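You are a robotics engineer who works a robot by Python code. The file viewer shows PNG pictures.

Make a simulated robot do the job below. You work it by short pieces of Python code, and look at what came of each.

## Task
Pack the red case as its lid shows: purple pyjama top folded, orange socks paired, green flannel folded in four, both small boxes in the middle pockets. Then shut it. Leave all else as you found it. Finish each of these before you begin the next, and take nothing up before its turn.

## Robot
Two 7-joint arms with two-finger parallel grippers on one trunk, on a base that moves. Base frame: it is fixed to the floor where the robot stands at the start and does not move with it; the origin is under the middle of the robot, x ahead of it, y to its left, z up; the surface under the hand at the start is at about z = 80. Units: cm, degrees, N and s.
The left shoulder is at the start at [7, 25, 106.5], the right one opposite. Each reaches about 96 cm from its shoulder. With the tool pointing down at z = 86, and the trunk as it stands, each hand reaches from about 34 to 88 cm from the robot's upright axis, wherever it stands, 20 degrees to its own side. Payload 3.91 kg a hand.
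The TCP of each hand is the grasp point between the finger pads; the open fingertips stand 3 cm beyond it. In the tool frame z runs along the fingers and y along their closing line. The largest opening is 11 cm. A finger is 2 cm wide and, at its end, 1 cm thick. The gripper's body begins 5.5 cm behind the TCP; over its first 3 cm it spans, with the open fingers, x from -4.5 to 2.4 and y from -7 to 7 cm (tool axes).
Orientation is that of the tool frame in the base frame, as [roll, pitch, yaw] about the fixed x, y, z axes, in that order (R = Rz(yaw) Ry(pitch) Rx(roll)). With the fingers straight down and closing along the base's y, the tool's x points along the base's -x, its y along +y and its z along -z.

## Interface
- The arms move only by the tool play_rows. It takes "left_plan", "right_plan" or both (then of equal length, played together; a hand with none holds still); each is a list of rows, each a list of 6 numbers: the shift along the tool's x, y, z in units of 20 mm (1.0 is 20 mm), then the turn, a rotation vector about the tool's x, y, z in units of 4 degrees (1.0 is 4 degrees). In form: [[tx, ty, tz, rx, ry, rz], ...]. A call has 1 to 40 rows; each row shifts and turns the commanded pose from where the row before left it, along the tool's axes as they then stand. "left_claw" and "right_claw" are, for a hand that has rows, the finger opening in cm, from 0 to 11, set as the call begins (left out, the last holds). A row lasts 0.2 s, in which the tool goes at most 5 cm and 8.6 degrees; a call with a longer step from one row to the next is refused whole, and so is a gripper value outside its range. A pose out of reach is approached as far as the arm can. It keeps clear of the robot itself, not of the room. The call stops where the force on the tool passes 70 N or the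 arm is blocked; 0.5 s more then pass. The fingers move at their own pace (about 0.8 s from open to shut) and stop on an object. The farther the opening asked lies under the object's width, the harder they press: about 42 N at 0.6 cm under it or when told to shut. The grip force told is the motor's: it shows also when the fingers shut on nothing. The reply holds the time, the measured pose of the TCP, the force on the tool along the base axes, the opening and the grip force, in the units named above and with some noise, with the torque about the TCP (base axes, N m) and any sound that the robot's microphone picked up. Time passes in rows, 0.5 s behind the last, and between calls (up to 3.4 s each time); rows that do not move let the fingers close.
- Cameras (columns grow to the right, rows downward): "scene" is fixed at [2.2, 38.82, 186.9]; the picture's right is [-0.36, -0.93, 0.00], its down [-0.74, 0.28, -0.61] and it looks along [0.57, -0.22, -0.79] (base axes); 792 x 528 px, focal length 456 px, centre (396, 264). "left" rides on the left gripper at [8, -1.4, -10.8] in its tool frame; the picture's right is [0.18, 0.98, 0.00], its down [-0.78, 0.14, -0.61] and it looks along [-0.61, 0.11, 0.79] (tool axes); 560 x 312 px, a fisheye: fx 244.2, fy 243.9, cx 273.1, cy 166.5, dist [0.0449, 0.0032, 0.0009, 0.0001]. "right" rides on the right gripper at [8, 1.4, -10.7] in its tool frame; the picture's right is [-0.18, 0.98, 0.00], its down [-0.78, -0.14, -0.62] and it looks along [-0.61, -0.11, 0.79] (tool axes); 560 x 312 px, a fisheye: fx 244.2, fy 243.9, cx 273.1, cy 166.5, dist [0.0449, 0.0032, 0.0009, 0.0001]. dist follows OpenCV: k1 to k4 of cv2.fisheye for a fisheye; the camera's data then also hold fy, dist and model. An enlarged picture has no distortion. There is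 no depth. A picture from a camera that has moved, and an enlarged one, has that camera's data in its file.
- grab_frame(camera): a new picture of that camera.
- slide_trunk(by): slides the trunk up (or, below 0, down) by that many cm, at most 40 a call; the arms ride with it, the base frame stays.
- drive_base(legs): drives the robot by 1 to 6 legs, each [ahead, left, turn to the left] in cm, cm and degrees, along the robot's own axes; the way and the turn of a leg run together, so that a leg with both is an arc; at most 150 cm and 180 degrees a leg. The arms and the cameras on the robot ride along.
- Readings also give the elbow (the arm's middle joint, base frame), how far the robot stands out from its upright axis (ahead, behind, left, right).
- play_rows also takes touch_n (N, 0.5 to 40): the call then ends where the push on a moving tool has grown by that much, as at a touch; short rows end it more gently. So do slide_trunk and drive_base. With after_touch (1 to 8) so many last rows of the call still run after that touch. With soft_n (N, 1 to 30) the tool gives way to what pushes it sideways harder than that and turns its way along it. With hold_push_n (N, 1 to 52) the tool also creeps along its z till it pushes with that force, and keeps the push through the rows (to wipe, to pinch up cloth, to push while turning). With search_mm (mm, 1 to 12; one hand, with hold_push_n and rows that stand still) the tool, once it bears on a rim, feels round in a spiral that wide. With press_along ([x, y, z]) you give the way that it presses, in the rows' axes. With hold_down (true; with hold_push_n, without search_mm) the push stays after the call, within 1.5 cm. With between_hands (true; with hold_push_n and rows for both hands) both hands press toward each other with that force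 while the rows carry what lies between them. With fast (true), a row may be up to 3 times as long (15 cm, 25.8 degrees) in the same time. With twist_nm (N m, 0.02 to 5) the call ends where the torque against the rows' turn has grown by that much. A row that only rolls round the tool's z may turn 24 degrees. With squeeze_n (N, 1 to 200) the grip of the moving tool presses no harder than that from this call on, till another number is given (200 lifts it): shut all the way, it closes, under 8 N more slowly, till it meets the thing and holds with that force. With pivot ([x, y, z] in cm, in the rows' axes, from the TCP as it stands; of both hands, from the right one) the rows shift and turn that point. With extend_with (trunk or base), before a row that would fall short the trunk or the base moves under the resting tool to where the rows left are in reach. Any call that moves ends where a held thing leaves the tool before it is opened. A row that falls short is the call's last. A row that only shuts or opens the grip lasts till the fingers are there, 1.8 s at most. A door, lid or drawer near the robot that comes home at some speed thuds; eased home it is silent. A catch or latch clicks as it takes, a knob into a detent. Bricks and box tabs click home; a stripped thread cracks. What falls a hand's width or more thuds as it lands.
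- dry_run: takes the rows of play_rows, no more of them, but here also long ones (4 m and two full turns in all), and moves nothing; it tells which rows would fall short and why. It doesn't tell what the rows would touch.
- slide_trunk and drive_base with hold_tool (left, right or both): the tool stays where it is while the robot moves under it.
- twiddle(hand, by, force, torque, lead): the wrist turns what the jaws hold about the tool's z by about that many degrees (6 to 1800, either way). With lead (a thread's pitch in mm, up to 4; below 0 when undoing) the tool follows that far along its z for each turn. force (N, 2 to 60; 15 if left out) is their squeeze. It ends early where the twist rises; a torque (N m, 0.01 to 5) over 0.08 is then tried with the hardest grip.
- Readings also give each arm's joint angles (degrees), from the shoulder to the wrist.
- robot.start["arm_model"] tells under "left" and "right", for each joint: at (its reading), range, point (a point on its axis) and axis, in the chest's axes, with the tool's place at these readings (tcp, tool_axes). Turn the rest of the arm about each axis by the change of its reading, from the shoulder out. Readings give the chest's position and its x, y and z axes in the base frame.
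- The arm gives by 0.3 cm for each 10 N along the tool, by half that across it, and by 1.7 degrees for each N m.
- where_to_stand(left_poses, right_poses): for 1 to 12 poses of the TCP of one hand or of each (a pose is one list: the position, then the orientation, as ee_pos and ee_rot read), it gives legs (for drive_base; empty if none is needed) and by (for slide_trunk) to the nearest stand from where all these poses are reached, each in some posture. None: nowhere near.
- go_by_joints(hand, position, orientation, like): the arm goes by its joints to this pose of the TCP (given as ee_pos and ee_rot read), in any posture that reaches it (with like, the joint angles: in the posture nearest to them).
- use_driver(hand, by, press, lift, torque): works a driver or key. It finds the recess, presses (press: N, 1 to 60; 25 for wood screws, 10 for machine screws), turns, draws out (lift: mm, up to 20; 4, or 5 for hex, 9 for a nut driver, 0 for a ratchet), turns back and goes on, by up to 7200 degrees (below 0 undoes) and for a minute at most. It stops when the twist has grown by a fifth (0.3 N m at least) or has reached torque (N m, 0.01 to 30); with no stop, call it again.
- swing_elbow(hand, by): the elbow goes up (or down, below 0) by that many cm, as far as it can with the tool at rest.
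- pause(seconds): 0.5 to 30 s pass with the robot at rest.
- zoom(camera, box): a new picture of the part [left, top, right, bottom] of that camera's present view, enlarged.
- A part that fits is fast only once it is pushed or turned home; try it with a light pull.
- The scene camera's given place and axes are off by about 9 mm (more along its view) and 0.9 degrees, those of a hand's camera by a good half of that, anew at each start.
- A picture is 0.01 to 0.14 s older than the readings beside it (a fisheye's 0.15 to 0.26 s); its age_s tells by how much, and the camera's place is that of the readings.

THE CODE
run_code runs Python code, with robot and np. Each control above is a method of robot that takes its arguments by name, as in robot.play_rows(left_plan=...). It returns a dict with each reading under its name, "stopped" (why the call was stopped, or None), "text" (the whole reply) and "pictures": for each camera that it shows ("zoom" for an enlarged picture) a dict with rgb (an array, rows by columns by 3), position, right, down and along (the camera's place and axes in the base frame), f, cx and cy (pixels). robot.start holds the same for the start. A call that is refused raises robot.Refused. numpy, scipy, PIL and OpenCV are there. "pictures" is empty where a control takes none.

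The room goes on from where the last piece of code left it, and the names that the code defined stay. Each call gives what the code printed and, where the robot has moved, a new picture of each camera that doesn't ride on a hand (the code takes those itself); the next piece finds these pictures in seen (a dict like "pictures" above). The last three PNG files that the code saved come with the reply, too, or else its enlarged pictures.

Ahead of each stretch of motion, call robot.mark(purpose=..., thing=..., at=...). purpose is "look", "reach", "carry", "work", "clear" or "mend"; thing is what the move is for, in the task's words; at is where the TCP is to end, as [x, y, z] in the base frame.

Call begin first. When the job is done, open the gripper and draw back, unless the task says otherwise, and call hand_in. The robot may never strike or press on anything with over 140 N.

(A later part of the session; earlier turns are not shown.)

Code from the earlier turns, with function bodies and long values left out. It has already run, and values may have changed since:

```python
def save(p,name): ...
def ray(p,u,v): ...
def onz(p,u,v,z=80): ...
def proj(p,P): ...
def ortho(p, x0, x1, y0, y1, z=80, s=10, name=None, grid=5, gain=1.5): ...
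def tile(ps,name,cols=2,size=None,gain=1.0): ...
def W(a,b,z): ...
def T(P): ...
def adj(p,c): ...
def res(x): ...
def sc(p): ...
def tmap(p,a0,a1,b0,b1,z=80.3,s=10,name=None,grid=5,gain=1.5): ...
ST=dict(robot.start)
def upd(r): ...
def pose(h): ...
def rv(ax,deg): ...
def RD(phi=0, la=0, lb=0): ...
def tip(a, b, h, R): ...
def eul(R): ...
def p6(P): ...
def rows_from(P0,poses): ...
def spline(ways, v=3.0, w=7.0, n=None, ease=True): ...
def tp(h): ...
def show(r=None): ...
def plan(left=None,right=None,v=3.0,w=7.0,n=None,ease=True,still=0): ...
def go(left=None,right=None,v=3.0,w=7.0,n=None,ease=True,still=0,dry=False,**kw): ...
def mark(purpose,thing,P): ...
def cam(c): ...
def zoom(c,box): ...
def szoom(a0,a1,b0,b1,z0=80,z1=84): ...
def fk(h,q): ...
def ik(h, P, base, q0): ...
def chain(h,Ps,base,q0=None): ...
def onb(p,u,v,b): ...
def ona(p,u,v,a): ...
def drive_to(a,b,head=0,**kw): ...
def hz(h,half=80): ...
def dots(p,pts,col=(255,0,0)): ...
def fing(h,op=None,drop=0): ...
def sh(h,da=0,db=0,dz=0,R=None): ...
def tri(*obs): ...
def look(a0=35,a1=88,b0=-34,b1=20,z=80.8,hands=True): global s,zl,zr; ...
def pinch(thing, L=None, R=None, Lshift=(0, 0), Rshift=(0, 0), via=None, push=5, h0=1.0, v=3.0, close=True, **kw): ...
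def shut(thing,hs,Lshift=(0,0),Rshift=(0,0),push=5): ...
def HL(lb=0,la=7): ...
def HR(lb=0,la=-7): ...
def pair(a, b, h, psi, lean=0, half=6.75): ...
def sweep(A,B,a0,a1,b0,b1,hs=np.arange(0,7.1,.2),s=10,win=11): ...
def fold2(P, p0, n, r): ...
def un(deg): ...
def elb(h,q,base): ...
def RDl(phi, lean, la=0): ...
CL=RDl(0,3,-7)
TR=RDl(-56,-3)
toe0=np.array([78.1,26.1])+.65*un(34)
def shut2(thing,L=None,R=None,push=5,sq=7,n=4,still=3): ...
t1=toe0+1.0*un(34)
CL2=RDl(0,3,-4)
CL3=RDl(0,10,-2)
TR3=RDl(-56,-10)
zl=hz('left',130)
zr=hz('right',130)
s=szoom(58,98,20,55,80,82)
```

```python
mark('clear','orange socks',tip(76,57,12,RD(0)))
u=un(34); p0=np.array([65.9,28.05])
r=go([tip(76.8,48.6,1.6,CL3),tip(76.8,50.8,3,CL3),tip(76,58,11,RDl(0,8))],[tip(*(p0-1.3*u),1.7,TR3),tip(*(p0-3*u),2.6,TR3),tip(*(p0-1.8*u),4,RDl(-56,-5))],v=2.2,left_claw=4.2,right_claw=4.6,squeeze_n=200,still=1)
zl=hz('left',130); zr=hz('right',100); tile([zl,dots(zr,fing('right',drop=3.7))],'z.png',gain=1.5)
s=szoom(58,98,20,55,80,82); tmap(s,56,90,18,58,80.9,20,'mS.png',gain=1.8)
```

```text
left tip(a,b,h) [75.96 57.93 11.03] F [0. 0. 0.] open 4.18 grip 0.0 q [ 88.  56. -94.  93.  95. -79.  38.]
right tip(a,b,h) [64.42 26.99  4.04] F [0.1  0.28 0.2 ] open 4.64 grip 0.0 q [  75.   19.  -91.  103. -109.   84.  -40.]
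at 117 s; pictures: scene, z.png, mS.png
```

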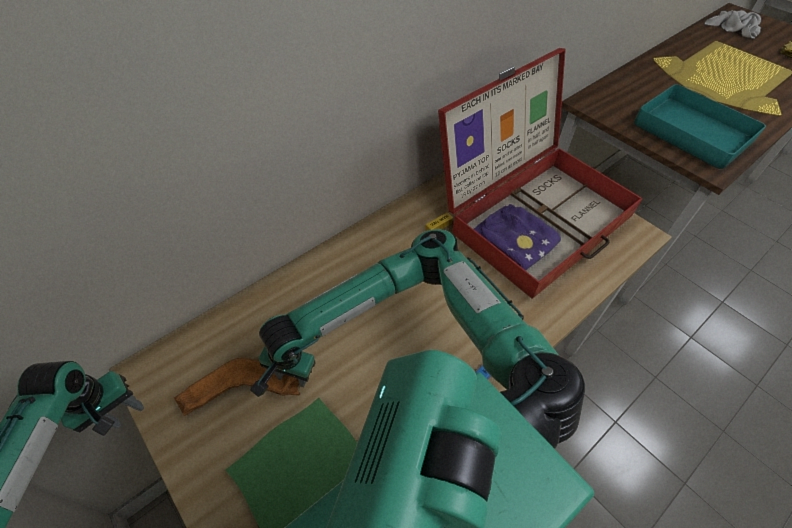

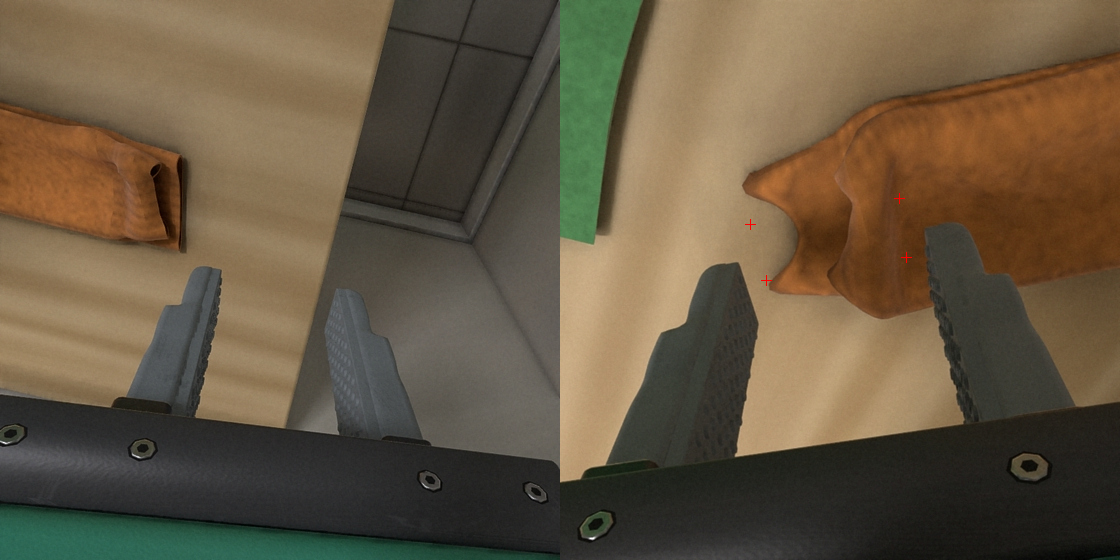

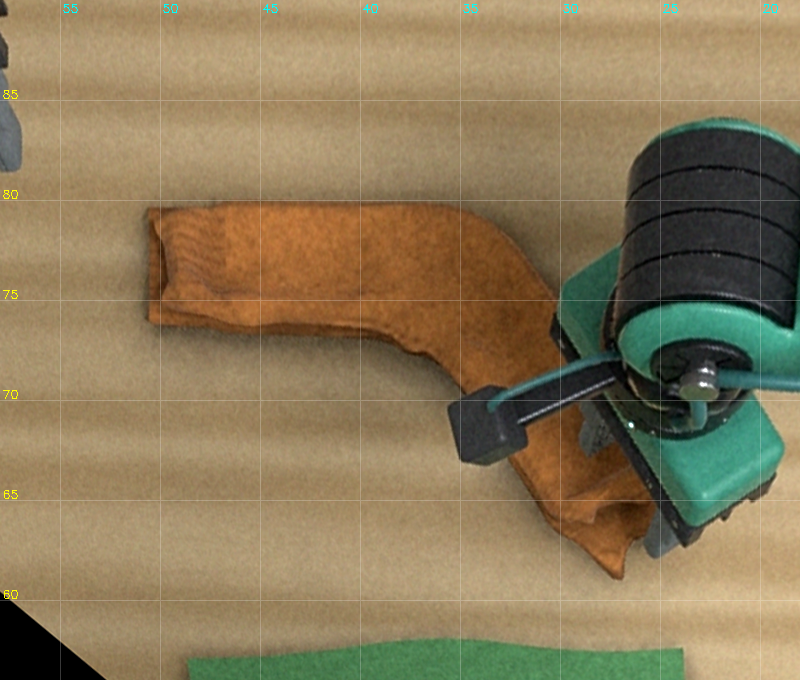

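```python
TR6=RDl(-56,-6)
r=pinch('orange socks',R=(64.35,26.95,TR6),h0=.9,close=False,right_claw=5.6,push=6)
r=shut2('orange socks',R=tuple(2.1*un(34)),push=6)
zr=hz('right',110); tile([zr],'z.png',cols=1,gain=1.5)
s=szoom(58,98,20,55,80,82); tmap(s,56,90,18,58,80.9,20,'mS.png',gain=1.8)
hp=np.array([[76.5,35]])+np.array([[11.9],[16.1]])*un(214)
for s1,k1 in((2,234),(3,229),(4,229)): print(s1,fold2(hp,np.array([76.5,35])+s1*un(214),un(k1),.8)[0])
```

```text
left tip(a,b,h) [75.96 57.94 11.01] F [-0.25 -0.13  0.1 ] open 4.18 grip 0.1 q [ 88.  56. -94.  93.  95. -79.  38.]
right tip(a,b,h) [64.34 26.89  0.86] F [0.03 0.09 0.3 ] open 5.65 grip 0.0 q [  73.   19.  -93.  102. -112.   82.  -40.]
left tip(a,b,h) [75.94 57.94 11.  ] F [-0.13 -0.06  0.1 ] open 4.18 grip 0.1 q [ 88.  56. -94.  93.  95. -79.  38.]
right tip(a,b,h) [64.35 26.93  0.61] F [-0.29 -0.22  4.6 ] open 5.65 grip 0.0 q [  73.   19.  -93.  102. -112.   82.  -40.]
left tip(a,b,h) [75.97 57.95 11.02] F [-0.22 -0.03  0.2 ] open 4.18 grip 0.1 q [ 88.  56. -94.  93.  95. -79.  38.]
right tip(a,b,h) [66.13 28.15  0.51] F [0.67 0.73 2.4 ] open 3.21 grip 0.1 q [  73.   16.  -92.   98. -112.   81.  -43.]
2 [[76.09 41.36]
 [77.25 45.4 ]]
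3 [[76.27 39.42]
 [78.11 43.2 ]]
4 [[75.   37.97]
 [76.84 41.74]]
at 122 s; pictures: scene, z.png, mS.png
```

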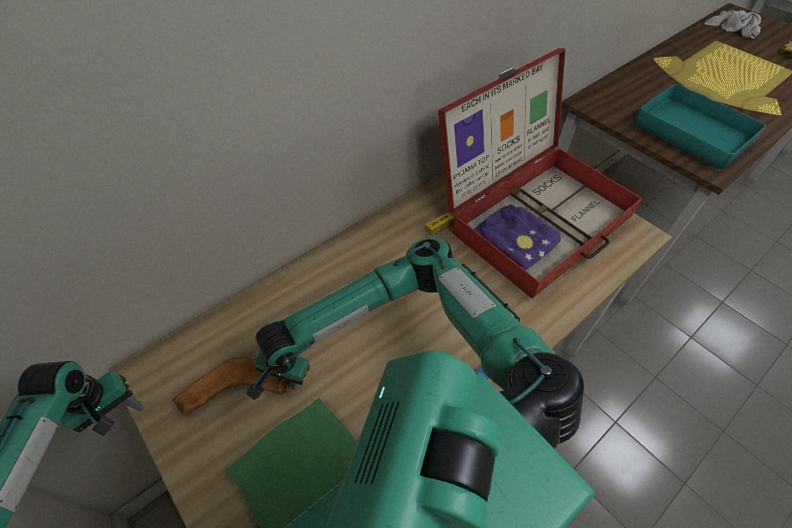

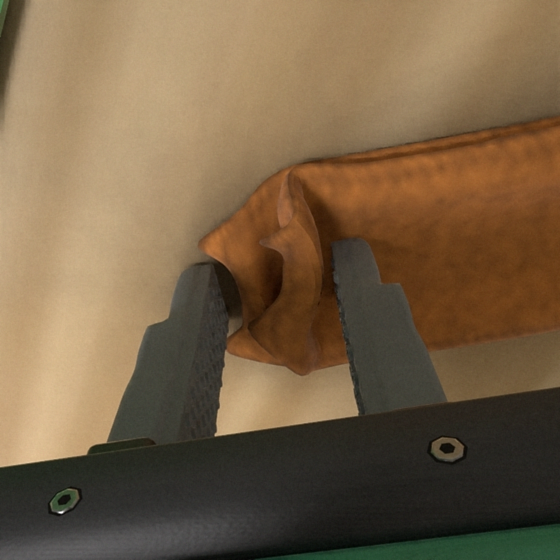

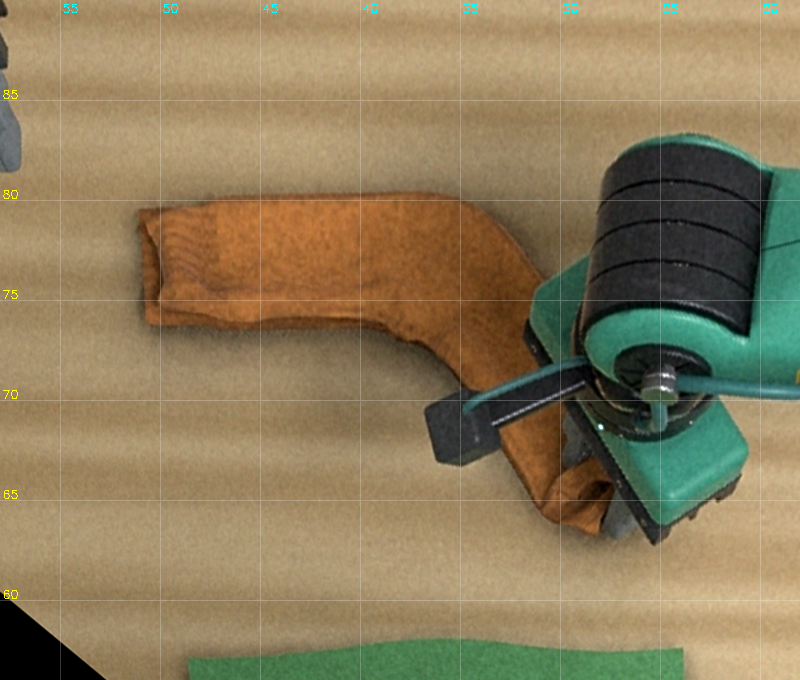

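```python
r=upd(robot.play_rows(right_plan=[[0.]*6]*5,hold_push_n=6,squeeze_n=30,right_claw=0)); show(r)
zr=hz('right',110); tile([zr],'z.png',cols=1,gain=1.5)
s=szoom(58,98,20,55,80,82); tmap(s,56,90,18,58,80.9,20,'mS.png',gain=1.8)
```

```text
left tip(a,b,h) [75.95 57.93 11.01] F [-0.19  0.06  0.1 ] open 4.18 grip 0.1 q [ 88.  56. -94.  93.  95. -79.  38.]
right tip(a,b,h) [66.12 28.16  0.59] F [0.45 1.33 5.2 ] open 0.48 grip 25.0 q [  73.   17.  -92.   98. -112.   81.  -42.]
at 124 s; pictures: scene, z.png, mS.png
```

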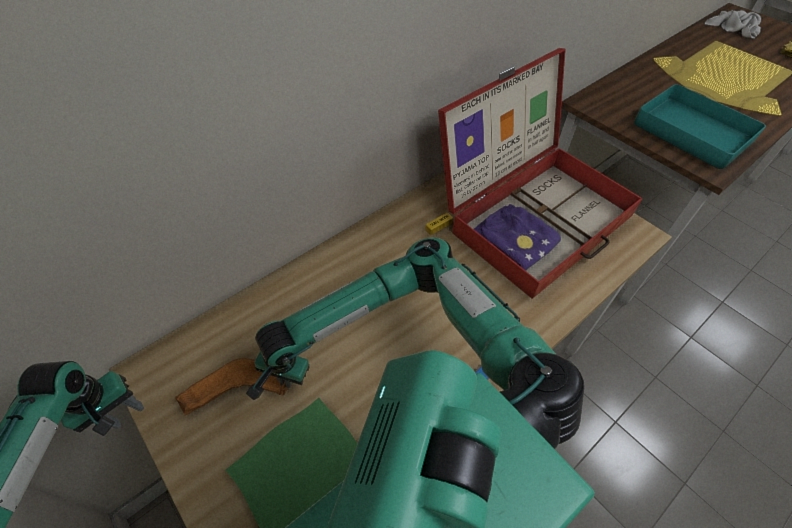

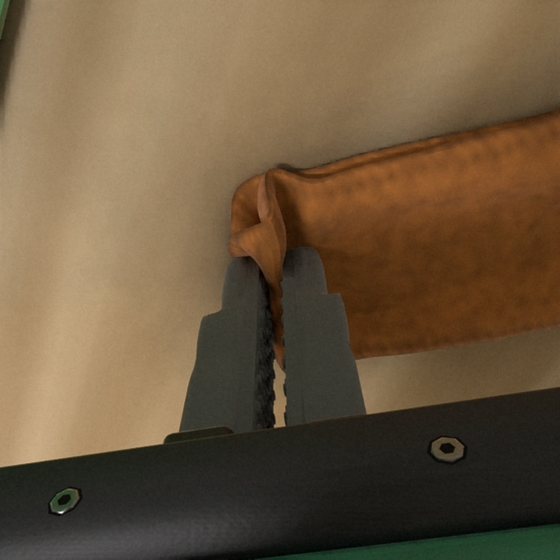

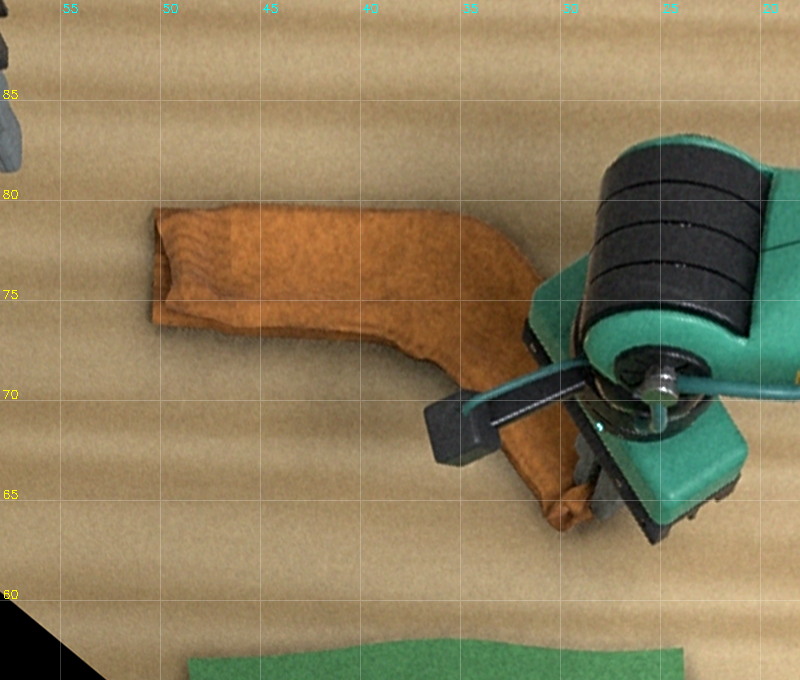

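```python
pa=np.array([66.1,28.2]); pb=np.array([76.0,39.3])
arc=[(.08,3.5,-4),(.28,7,0),(.55,8,7),(.85,5.8,15),(1,2.8,20)]
Rw=[tip(*(pa+(pb-pa)*f),h_,RDl(-56+30*f,l)) for f,h_,l in arc]
d=robot.dry_run(**plan(right=Rw,v=1.8,w=5)); print(d['text'])
if 'every row' in d['text']:
    mark('work','orange socks',Rw[-1])
    r=go(right=Rw,v=1.8,w=5,still=1)
    zl=zoom('left',[60,20,260,200]); zr=hz('right',120); tile([zl,zr],'z.png',gain=1.6)
    s=szoom(58,98,20,55,80,82); tmap(s,56,90,18,58,80.9,20,'mS.png',gain=1.8)
```

```text
right hand would fall short: row 15 (row 15: joint 2 at its end (1 is at the shoulder); short by 0.6 cm and 1.0 degrees; the last pose is in reach with the trunk moved by -5.0 cm; with extend_with the robot looks for a place from which the rows are in reach)
at 124 s; pictures: scene
```

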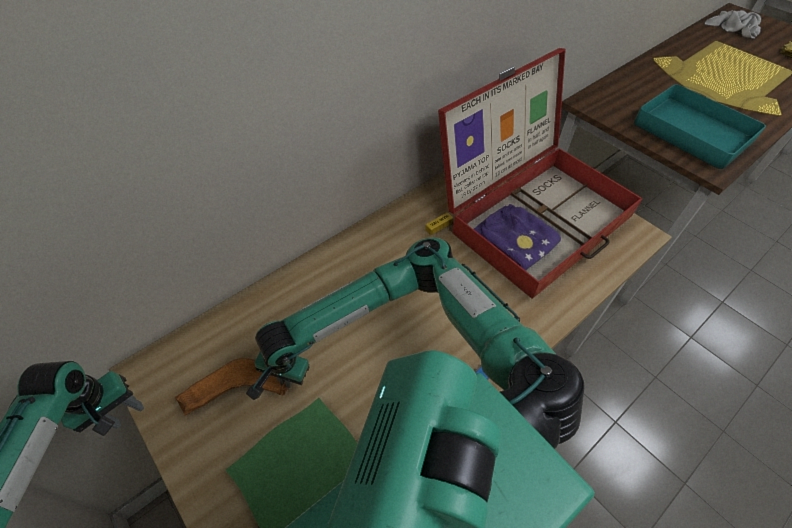

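```python
arc=[(.08,3.5,-4),(.28,7,0),(.55,8,6),(.85,5.8,11),(1,2.8,14)]
Rw=[tip(*(pa+(pb-pa)*f),h_,RDl(-56+30*f,l)) for f,h_,l in arc]
d=robot.dry_run(**plan(right=Rw,v=1.8,w=5)); print(d['text'])
if 'every row' in d['text']:
    mark('work','orange socks',Rw[-1])
    r=go(right=Rw,v=1.8,w=5,still=1)
    zl=zoom('left',[60,20,260,200]); zr=hz('right',120); tile([zl,zr],'z.png',gain=1.6)
    s=szoom(58,98,20,55,80,82); tmap(s,56,90,18,58,80.9,20,'mS.png',gain=1.8)
```

```text
every row is in reach
left tip(a,b,h) [75.97 57.92 11.02] F [-0.25 -0.13  0.  ] open 4.18 grip 0.1 q [ 88.  56. -94.  93.  95. -79.  38.]
right tip(a,b,h) [75.99 39.28  2.52] F [-0.22  0.29  0.2 ] open 0.46 grip 23.7 q [ 79. -18. -95.  39. -98.  94. -97.]
at 128 s; pictures: scene, z.png, mS.png
```

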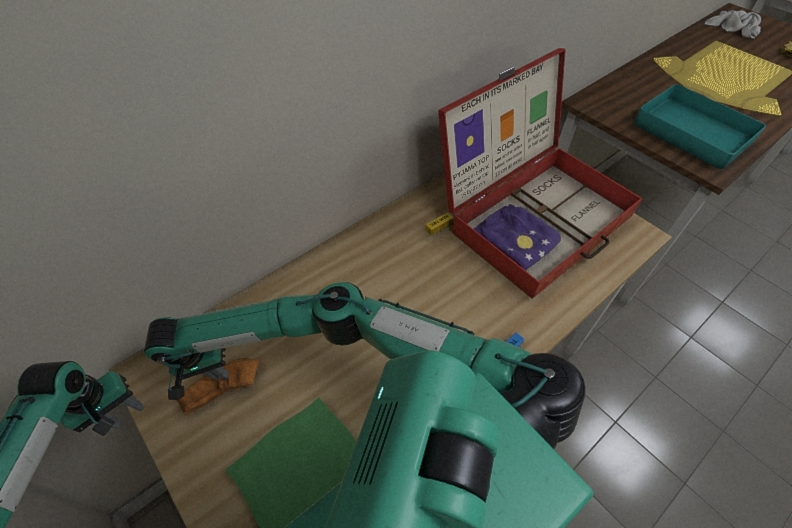

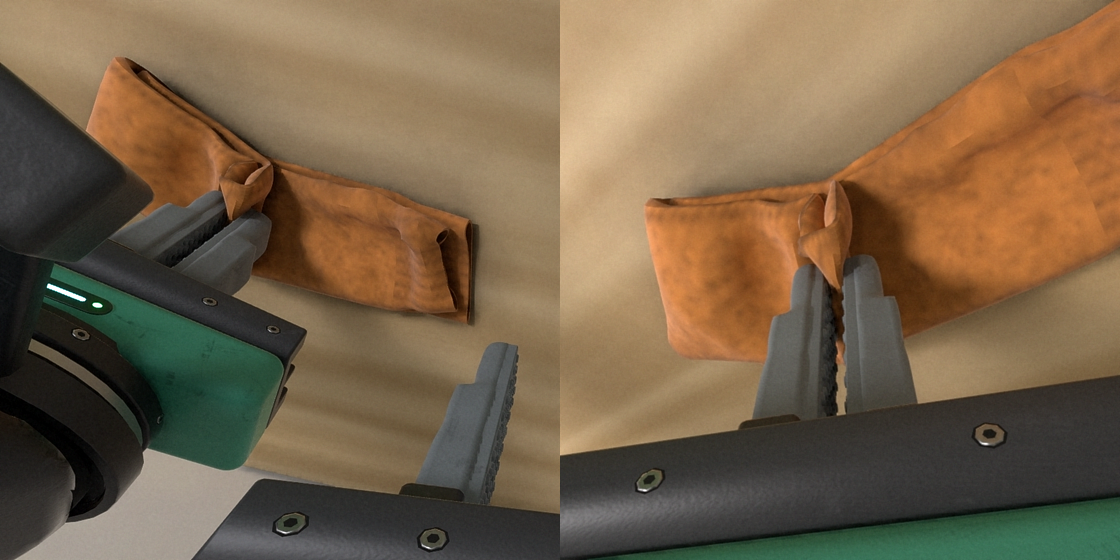

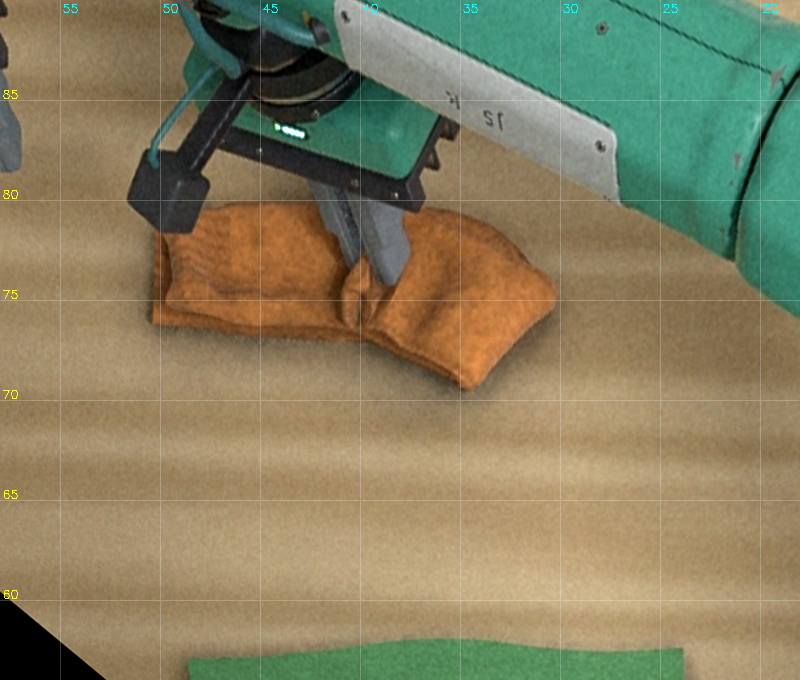

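```python
print(T(ST['left_elbow']))
Rw=[tip(76.3,41.2,2.8,RDl(-20,9)),tip(76.5,42.3,1.9,RDl(-16,5))]
d=robot.dry_run(**plan(right=Rw+[tip(77,45.3,2.3,RDl(-16,-4))],v=1.5,w=5)); print(d['text'])
if 'every row' in d['text']:
    mark('work','orange socks',Rw[-1])
    r=go(right=Rw,v=1.5,w=5,still=1)
    zl=zoom('left',[60,20,260,200]); zr=hz('right',120); tile([zl,zr],'z.png',gain=1.6)
    s=szoom(58,98,20,55,80,82); tmap(s,56,90,18,58,80.9,20,'mS.png',gain=1.8)
```

```text
[ 45.39  82.22 117.11]
every row is in reach
left tip(a,b,h) [75.97 57.94 11.01] F [-0.28  0.1   0.2 ] open 4.18 grip 0.0 q [ 88.  56. -94.  93.  95. -79.  38.]
right tip(a,b,h) [76.53 42.33  1.89] F [-0.03  0.22  0.6 ] open 0.46 grip 24.4 q [  78.  -16.  -94.   44.  -99.   86. -104.]
at 131 s; pictures: scene, z.png, mS.png
```

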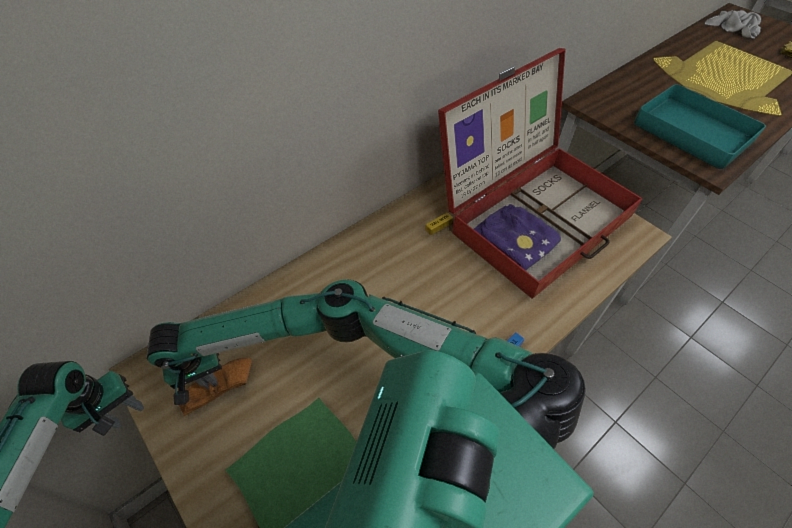

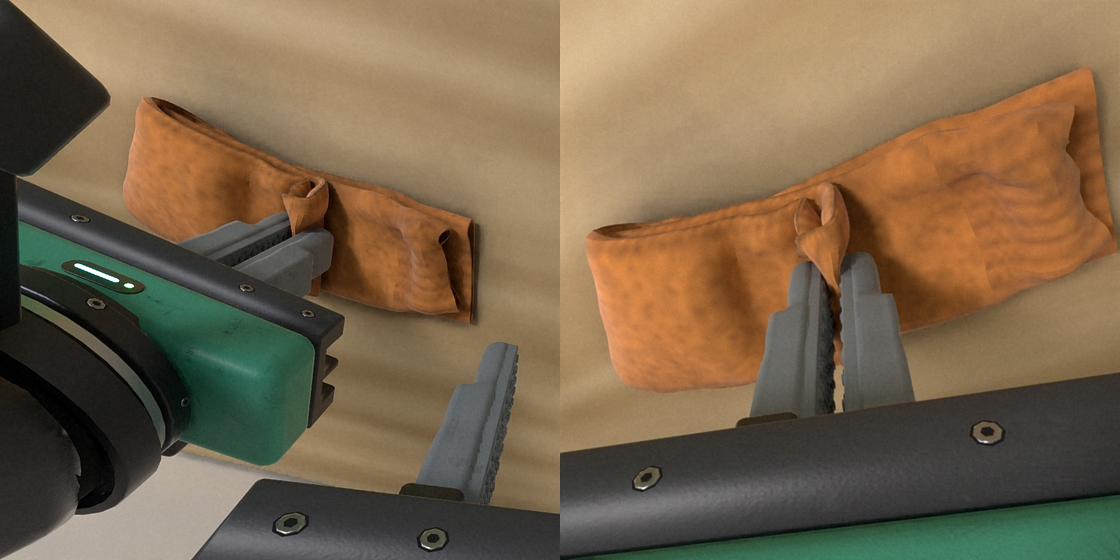

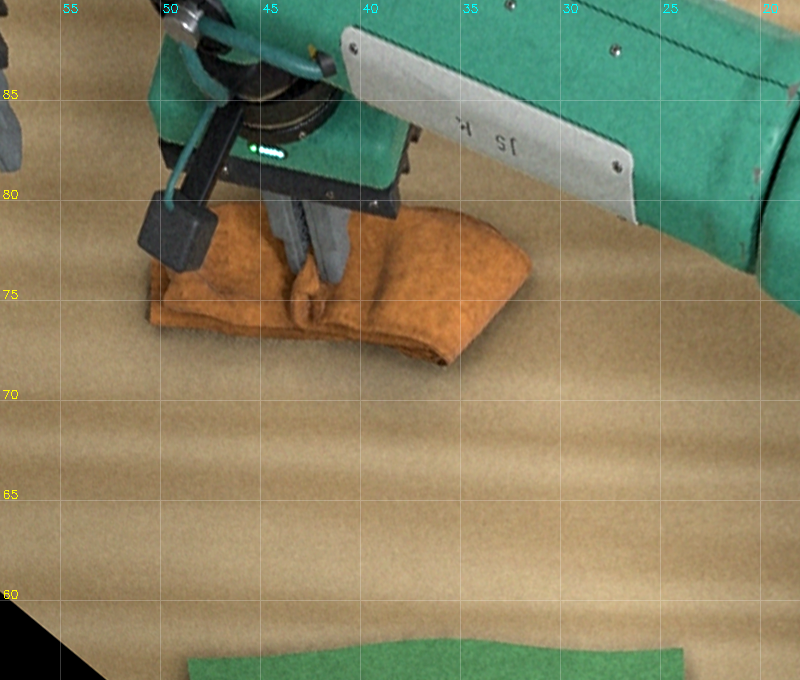

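```python
mark('work','orange socks',tip(77.2,45.5,1.5,RDl(-16,-4)))
r=go(right=[tip(76.8,43.5,2.2,RDl(-16,2)),tip(77.3,45.4,2.3,RDl(-16,-4))],n=5,right_claw=2.4,squeeze_n=200)
r=upd(robot.play_rows(right_plan=[[0.]*6]*7,hold_push_n=4)); show(r)
CL6=RDl(0,6)
mark('reach','orange socks',tip(76.6,49,0,CL6))
Rw=[sh('right',0,0,4),tip(76,34,9,RDl(-30,-8)),tip(73,20,12,RDl(-60,-8))]; Lw=[pose('left'),tip(76.2,56,10,RDl(0,8)),tip(76.6,49,4.5,CL6)]
r=go(Lw,Rw,v=2.8,left_claw=5.0,still=1)
zl=hz('left',120); zr=zoom('right',[200,20,460,220]); tile([dots(zl,fing('left',drop=4.2)),zr],'z.png',gain=1.6)
s=szoom(58,98,20,55,80,82); tmap(s,56,90,18,58,80.9,20,'mS.png',gain=1.8)
```

```text
left tip(a,b,h) [75.97 57.94 11.01] F [-0.35 -0.09  0.3 ] open 4.18 grip 0.0 q [ 88.  56. -94.  93.  95. -79.  38.]
right tip(a,b,h) [77.32 45.37  2.3 ] F [-0.19  0.06  0.4 ] open 2.35 grip 0.0 q [  77.  -15.  -91.   46.  -99.   79. -104.]
left tip(a,b,h) [75.97 57.95 11.01] F [-0.32  0.    0.2 ] open 4.18 grip 0.1 q [ 88.  56. -94.  93.  95. -79.  38.]
right tip(a,b,h) [77.29 45.39  1.36] F [0.1 0.6 1.2] open 2.35 grip 0.0 q [  77.  -16.  -92.   45.  -99.   78. -104.]
left tip(a,b,h) [76.57 48.95  4.5 ] F [-0.16 -0.16  0.3 ] open 4.97 grip 0.0 q [ 84.  45. -98.  91.  89. -74.  48.]
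right tip(a,b,h) [72.91 20.01 11.99] F [ 0.    0.32 -0.1 ] open 2.35 grip 0.1 q [  84.   26.  -87.   98. -101.   84.  -49.]
at 138 s; pictures: scene, z.png, mS.png
```

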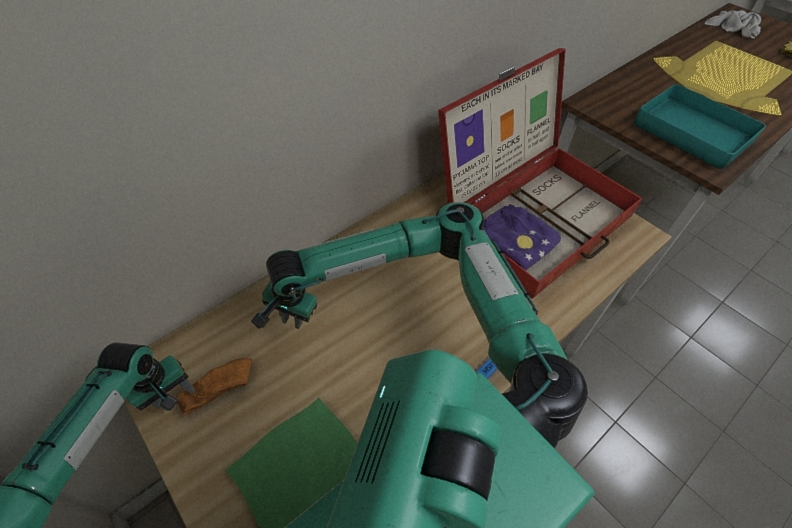

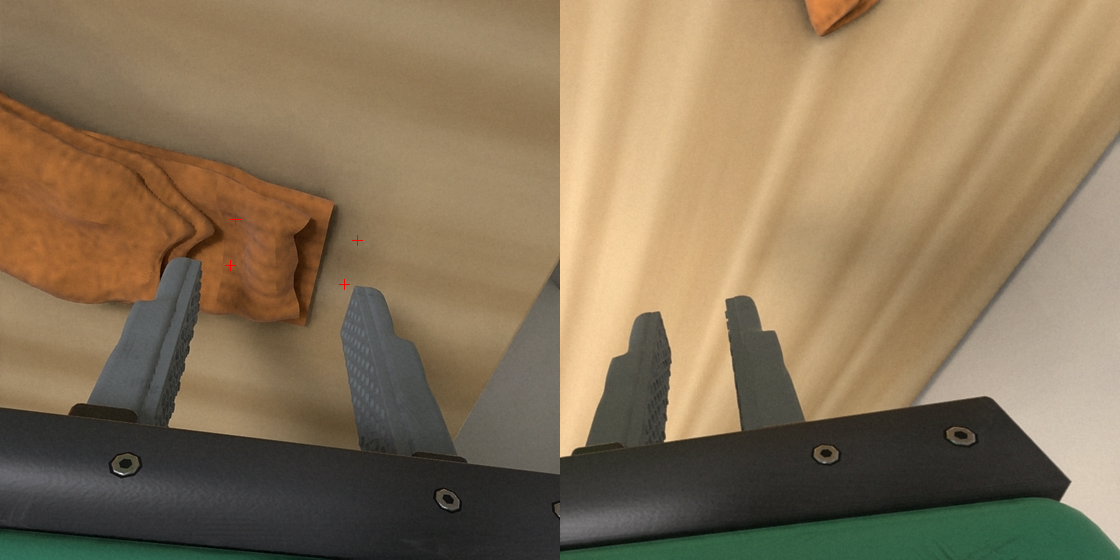

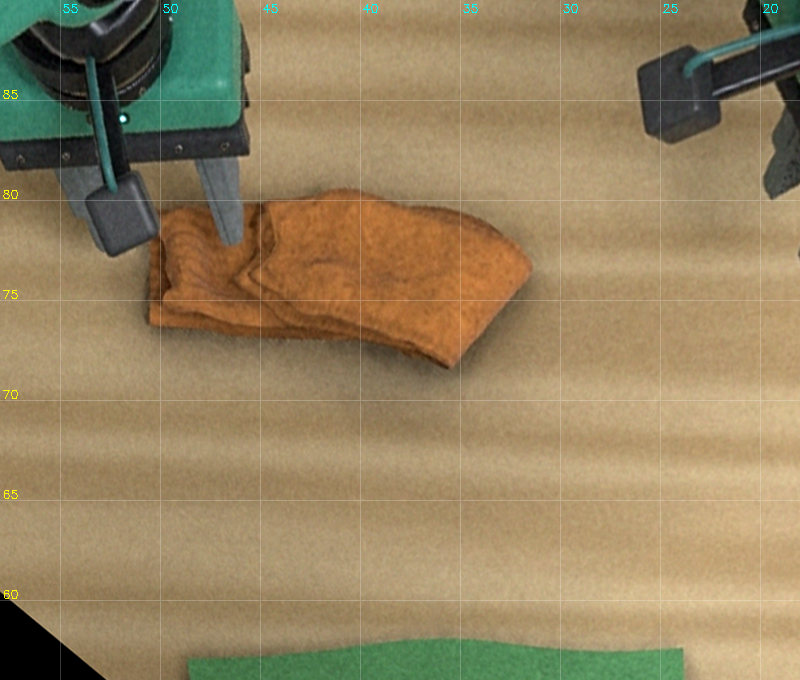

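```python
r=pinch('orange socks',L=(76.6,49.35,CL6),h0=.8,close=False,left_claw=4.0,push=6)
mark('work','orange socks',sh('left',0,-.9))
r=go([sh('left',0,-.9)],n=2,still=4,hold_push_n=6,squeeze_n=30,left_claw=0)
zl=hz('left',110); tile([zl],'z.png',cols=1,gain=1.6)
s=szoom(58,98,20,55,80,82); tmap(s,62,88,24,56,80.9,24,'mS.png',gain=1.8)
```

```text
left tip(a,b,h) [76.5  49.35  0.75] F [0.1  0.28 0.  ] open 3.96 grip 0.0 q [ 81.  44. -99.  89.  87. -70.  47.]
right tip(a,b,h) [72.86 20.   11.98] F [0.03 0.09 0.1 ] open 2.35 grip 0.0 q [  83.   26.  -88.   98. -102.   84.  -49.]
left tip(a,b,h) [76.58 49.29  0.32] F [-0.47  0.16  6.9 ] open 3.96 grip 0.1 q [ 80.  44. -99.  89.  87. -70.  46.]
right tip(a,b,h) [72.82 19.98 12.  ] F [-0.28  0.41  0.1 ] open 2.35 grip 0.1 q [  83.   26.  -88.   98. -102.   84.  -49.]
left tip(a,b,h) [76.64 48.27  0.33] F [-0.82 -0.88  7.3 ] open 0.4 grip 30.1 q [ 80.  43. -99.  89.  87. -70.  47.]
right tip(a,b,h) [72.84 19.97 12.02] F [-0.22  0.29  0.  ] open 2.35 grip 0.2 q [  83.   26.  -88.   98. -102.   84.  -49.]
at 142 s; pictures: scene, z.png, mS.png
```

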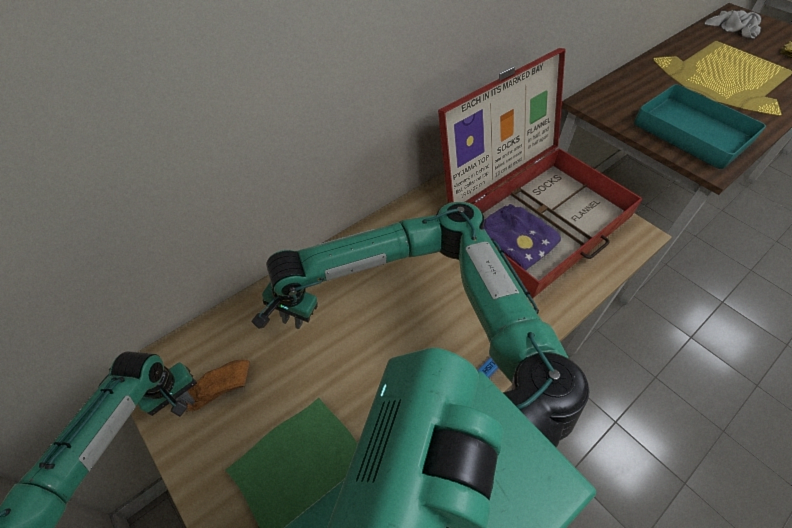

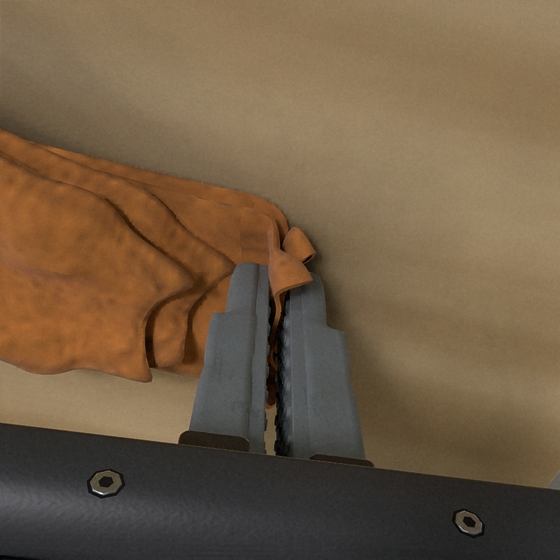

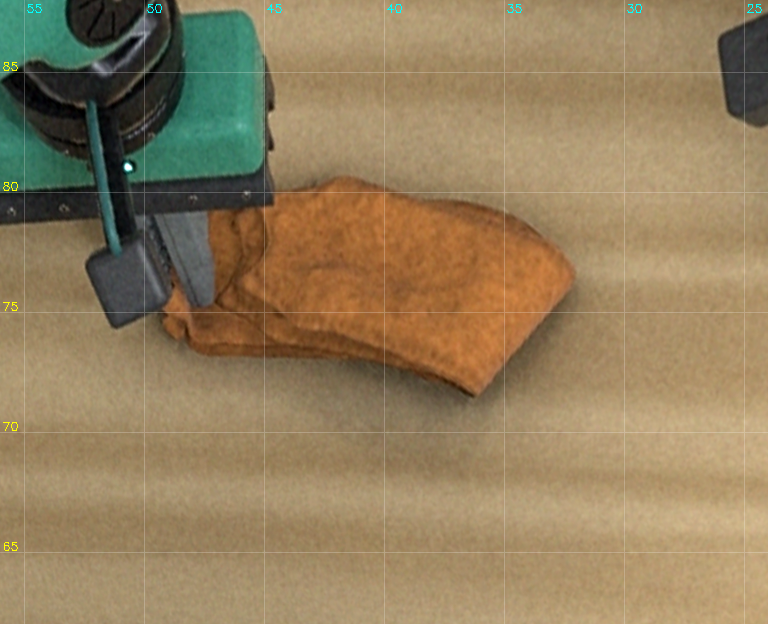

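```python
pa=np.array([76.6,48.3]); pb=np.array([75.7,37.4])
arc=[(.08,3,4),(.28,5.8,-2),(.58,6.8,-10),(.87,5.2,-17),(1,3.2,-20)]
Lw=[tip(*(pa+(pb-pa)*f),h_,RDl(-8*f,l)) for f,h_,l in arc]
Rw=[tip(72.8,20-9*f,12,RDl(-60-30*f,-8+8*f)) for f in(.2,.45,.7,.9,1)]
d=robot.dry_run(**plan(Lw,Rw,v=1.7,w=5)); print(d['text'])
if 'every row' in d['text']:
    mark('work','orange socks',Lw[-1])
    r=go(Lw,Rw,v=1.7,w=5,still=1)
    zl=hz('left',110); tile([zl],'z.png',cols=1,gain=1.6)
    s=szoom(66,86,26,52,80,84); tmap(s,62,88,24,56,81.5,24,'mS.png',gain=1.8)
```

```text
every row is in reach
left tip(a,b,h) [75.61 37.54  2.79] F [-0.06  0.13  0.4 ] open 0.4 grip 24.6 q [  87.   20. -107.   85.   78.  -89.   61.]
right tip(a,b,h) [72.85 11.02 11.95] F [-0.16  0.16  0.2 ] open 2.35 grip 0.0 q [ 83.  34. -86.  97. -96.  90. -28.]
at 145 s; pictures: scene, z.png, mS.png
```

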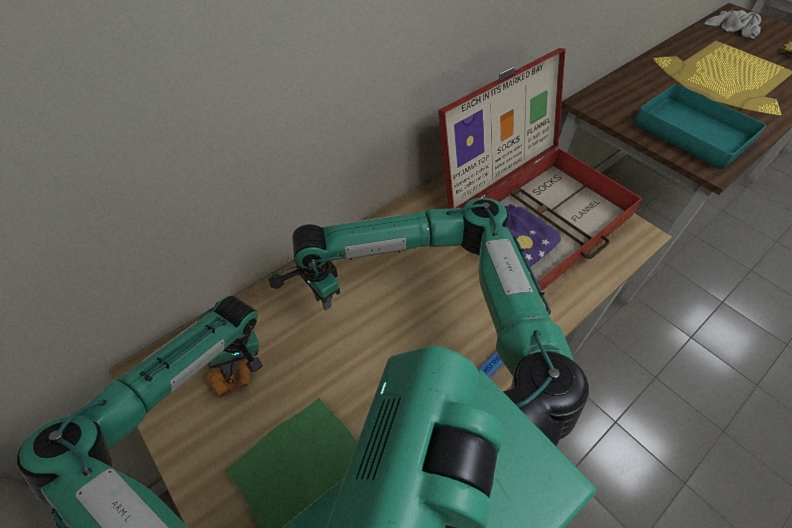

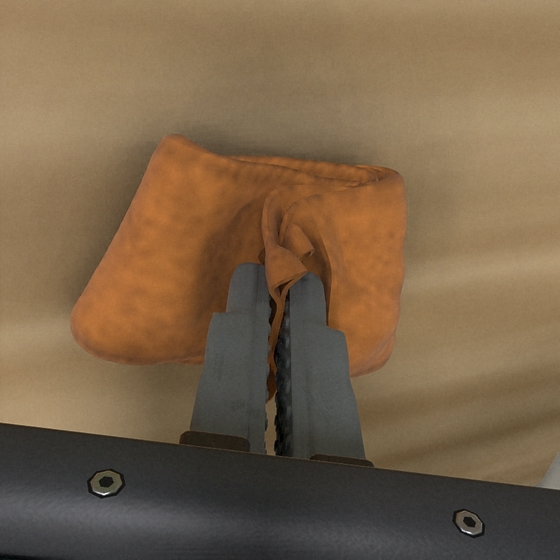

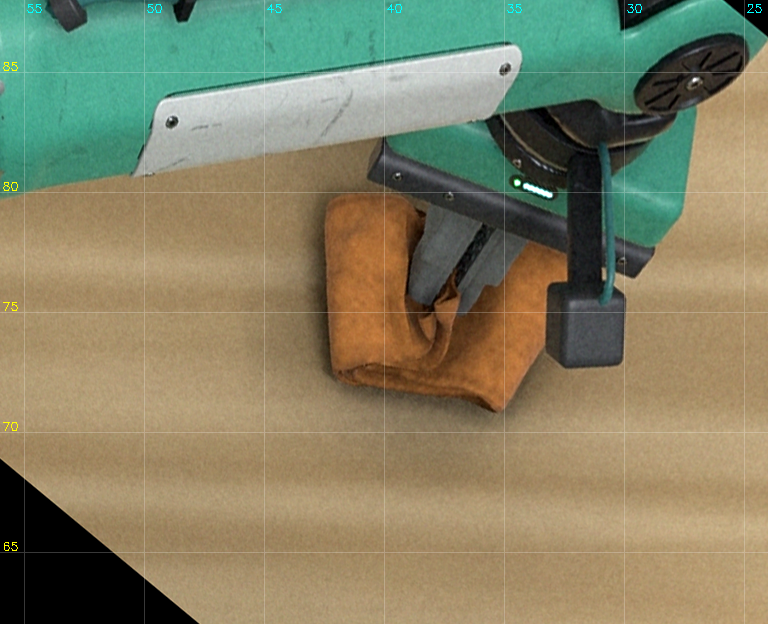

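```python
mark('work','orange socks',tip(75.2,33,2,RDl(-8,4)))
r=go([tip(75.5,36.2,2.8,RDl(-8,-18))],n=3)
r=go([tip(75.4,35,3.0,RDl(-8,-10)),tip(75.2,33.2,3.1,RDl(-8,3))],n=5,left_claw=2.4,squeeze_n=200)
r=upd(robot.play_rows(left_plan=[[0.]*6]*9,hold_push_n=4)); show(r)
mark('clear','orange socks',tip(73,52,12,RD(-30)))
r=go([sh('left',0,0,4.5),tip(74,43,10,RDl(-15,5)),tip(72,54,13,RDl(-30,5))],[pose('right'),tip(73.5,18,11.5,RD(-90)),tip(74.8,30,9,RD(-90))],v=2.8,right_claw=10,still=1)
zl=zoom('left',[80,20,300,220]); zr=hz('right',130); tile([zl,zr],'z.png',gain=1.6)
s=szoom(66,86,26,52,80,84); tmap(s,62,88,24,56,81.5,24,'mS.png',gain=1.8)
```

```text
left tip(a,b,h) [75.51 36.15  2.75] F [0.   0.32 0.5 ] open 0.4 grip 25.2 q [  86.   19. -106.   85.   78.  -88.   62.]
right tip(a,b,h) [72.88 11.03 11.95] F [-0.13  0.25  0.2 ] open 2.35 grip 0.0 q [ 83.  34. -86.  97. -96.  90. -28.]
left tip(a,b,h) [75.25 33.23  3.17] F [0.03 0.09 0.  ] open 2.4 grip 0.0 q [ 82.  26. -97.  88.  84. -77.  55.]
right tip(a,b,h) [72.89 11.04 11.95] F [-0.06  0.13  0.3 ] open 2.35 grip 0.0 q [ 83.  34. -86.  97. -96.  90. -28.]
left tip(a,b,h) [75.2  33.18  1.83] F [-0.03 -0.09  0.8 ] open 2.4 grip 0.0 q [ 80.  26. -97.  87.  84. -76.  55.]
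right tip(a,b,h) [72.88 11.06 11.95] F [-0.16  0.47  0.3 ] open 2.35 grip 0.1 q [ 83.  34. -86.  97. -96.  90. -28.]
left tip(a,b,h) [71.97 54.05 12.86] F [-0.06  0.13  0.2 ] open 2.4 grip 0.1 q [ 88.  54. -92. 101.  93. -84.  17.]
right tip(a,b,h) [74.82 29.97  8.98] F [-0.25  0.51  0.  ] open 10.01 grip 0.0 q [ 81.   8. -88.  78. -99.  89. -22.]
at 154 s; pictures: scene, z.png, mS.png
```

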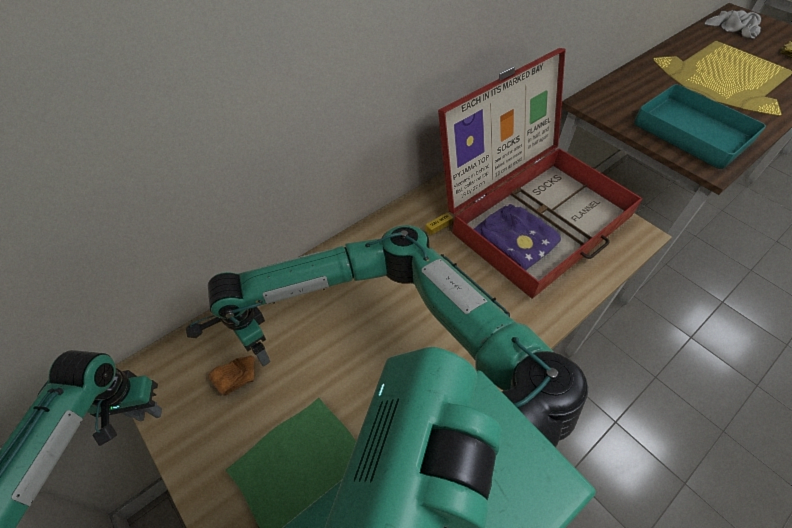

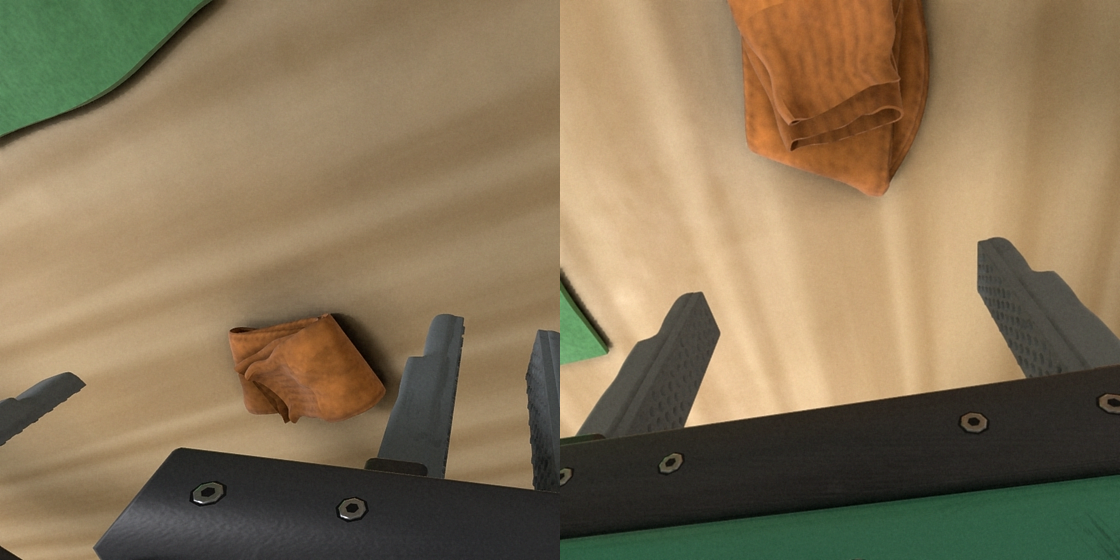

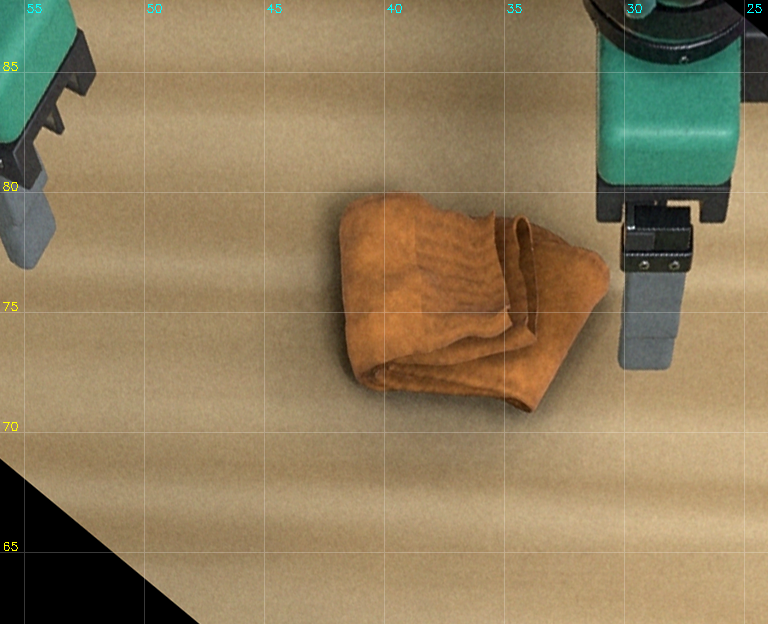

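```python
RS=RD(-93)
mark('reach','orange socks',tip(75.3,37.2,0.3,RS))
Rw=[tip(75.3,36.5,5.5,RS),tip(75.3,37.2,0.5,RS)]; Lw=[tip(68,56,14,RDl(-45,3)),tip(66,57,15,RDl(-60,3))]
r=go(Lw,Rw,v=2.2,right_claw=10.6)
mark('work','orange socks',pose('right'))
r=upd(robot.play_rows(right_plan=[[0.]*6]*5,right_claw=4.6,squeeze_n=12)); show(r)
zr=hz('right',120); zl=zoom('left',[80,20,320,220]); tile([zl,zr],'z.png',gain=1.6)
```

```text
left tip(a,b,h) [65.96 57.   15.04] F [-0.09  0.03  0.1 ] open 2.4 grip 0.1 q [ 91.  62. -93. 112.  92. -88.  -9.]
right tip(a,b,h) [75.3  37.19  0.5 ] F [-0.25  0.19  0.1 ] open 10.6 grip 0.0 q [  75.   -3.  -92.   62. -103.   82.  -21.]
left tip(a,b,h) [66.   56.98 15.01] F [-0.13 -0.06  0.1 ] open 2.4 grip 0.0 q [ 91.  62. -93. 112.  92. -88.  -9.]
right tip(a,b,h) [75.26 37.23  0.51] F [0.   0.32 0.4 ] open 4.53 grip 0.2 q [  75.   -4.  -92.   62. -103.   82.  -21.]
at 161 s; pictures: scene, z.png
```

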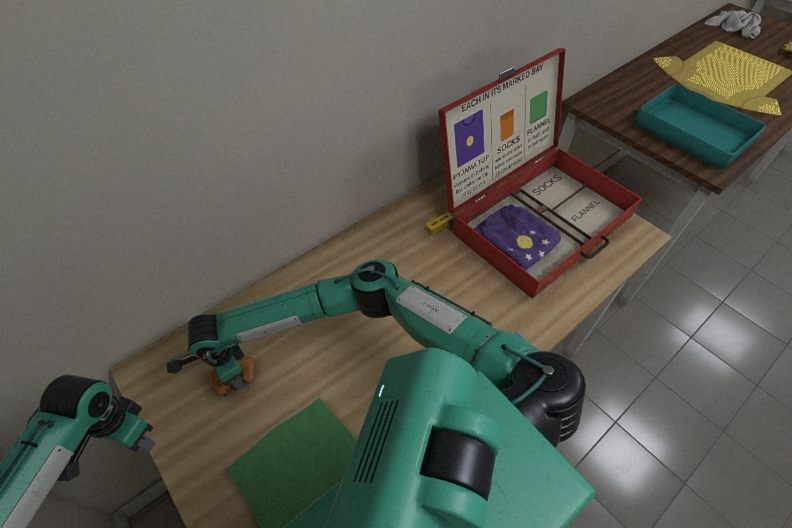

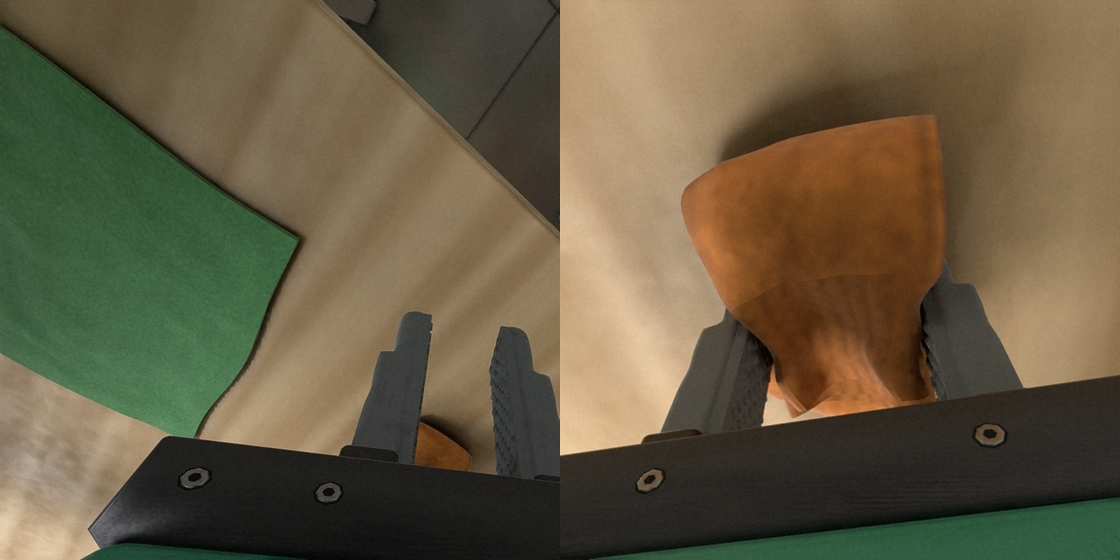

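```python
r=upd(robot.play_rows(right_plan=[[0.]*6]*3,right_claw=2.6,squeeze_n=12)); show(r)
s=szoom(66,86,26,52,80,88); zr=hz('right',120); tile([zr,s],'z.png',gain=1.6)
```

```text
left tip(a,b,h) [66.01 56.99 15.01] F [-0.25 -0.13  0.2 ] open 2.4 grip 0.1 q [ 91.  62. -93. 112.  92. -88.  -9.]
right tip(a,b,h) [75.25 37.2   0.55] F [-0.22  0.29  0.9 ] open 2.57 grip 1.9 q [  75.   -4.  -92.   62. -103.   82.  -21.]
at 166 s; pictures: scene, z.png
```

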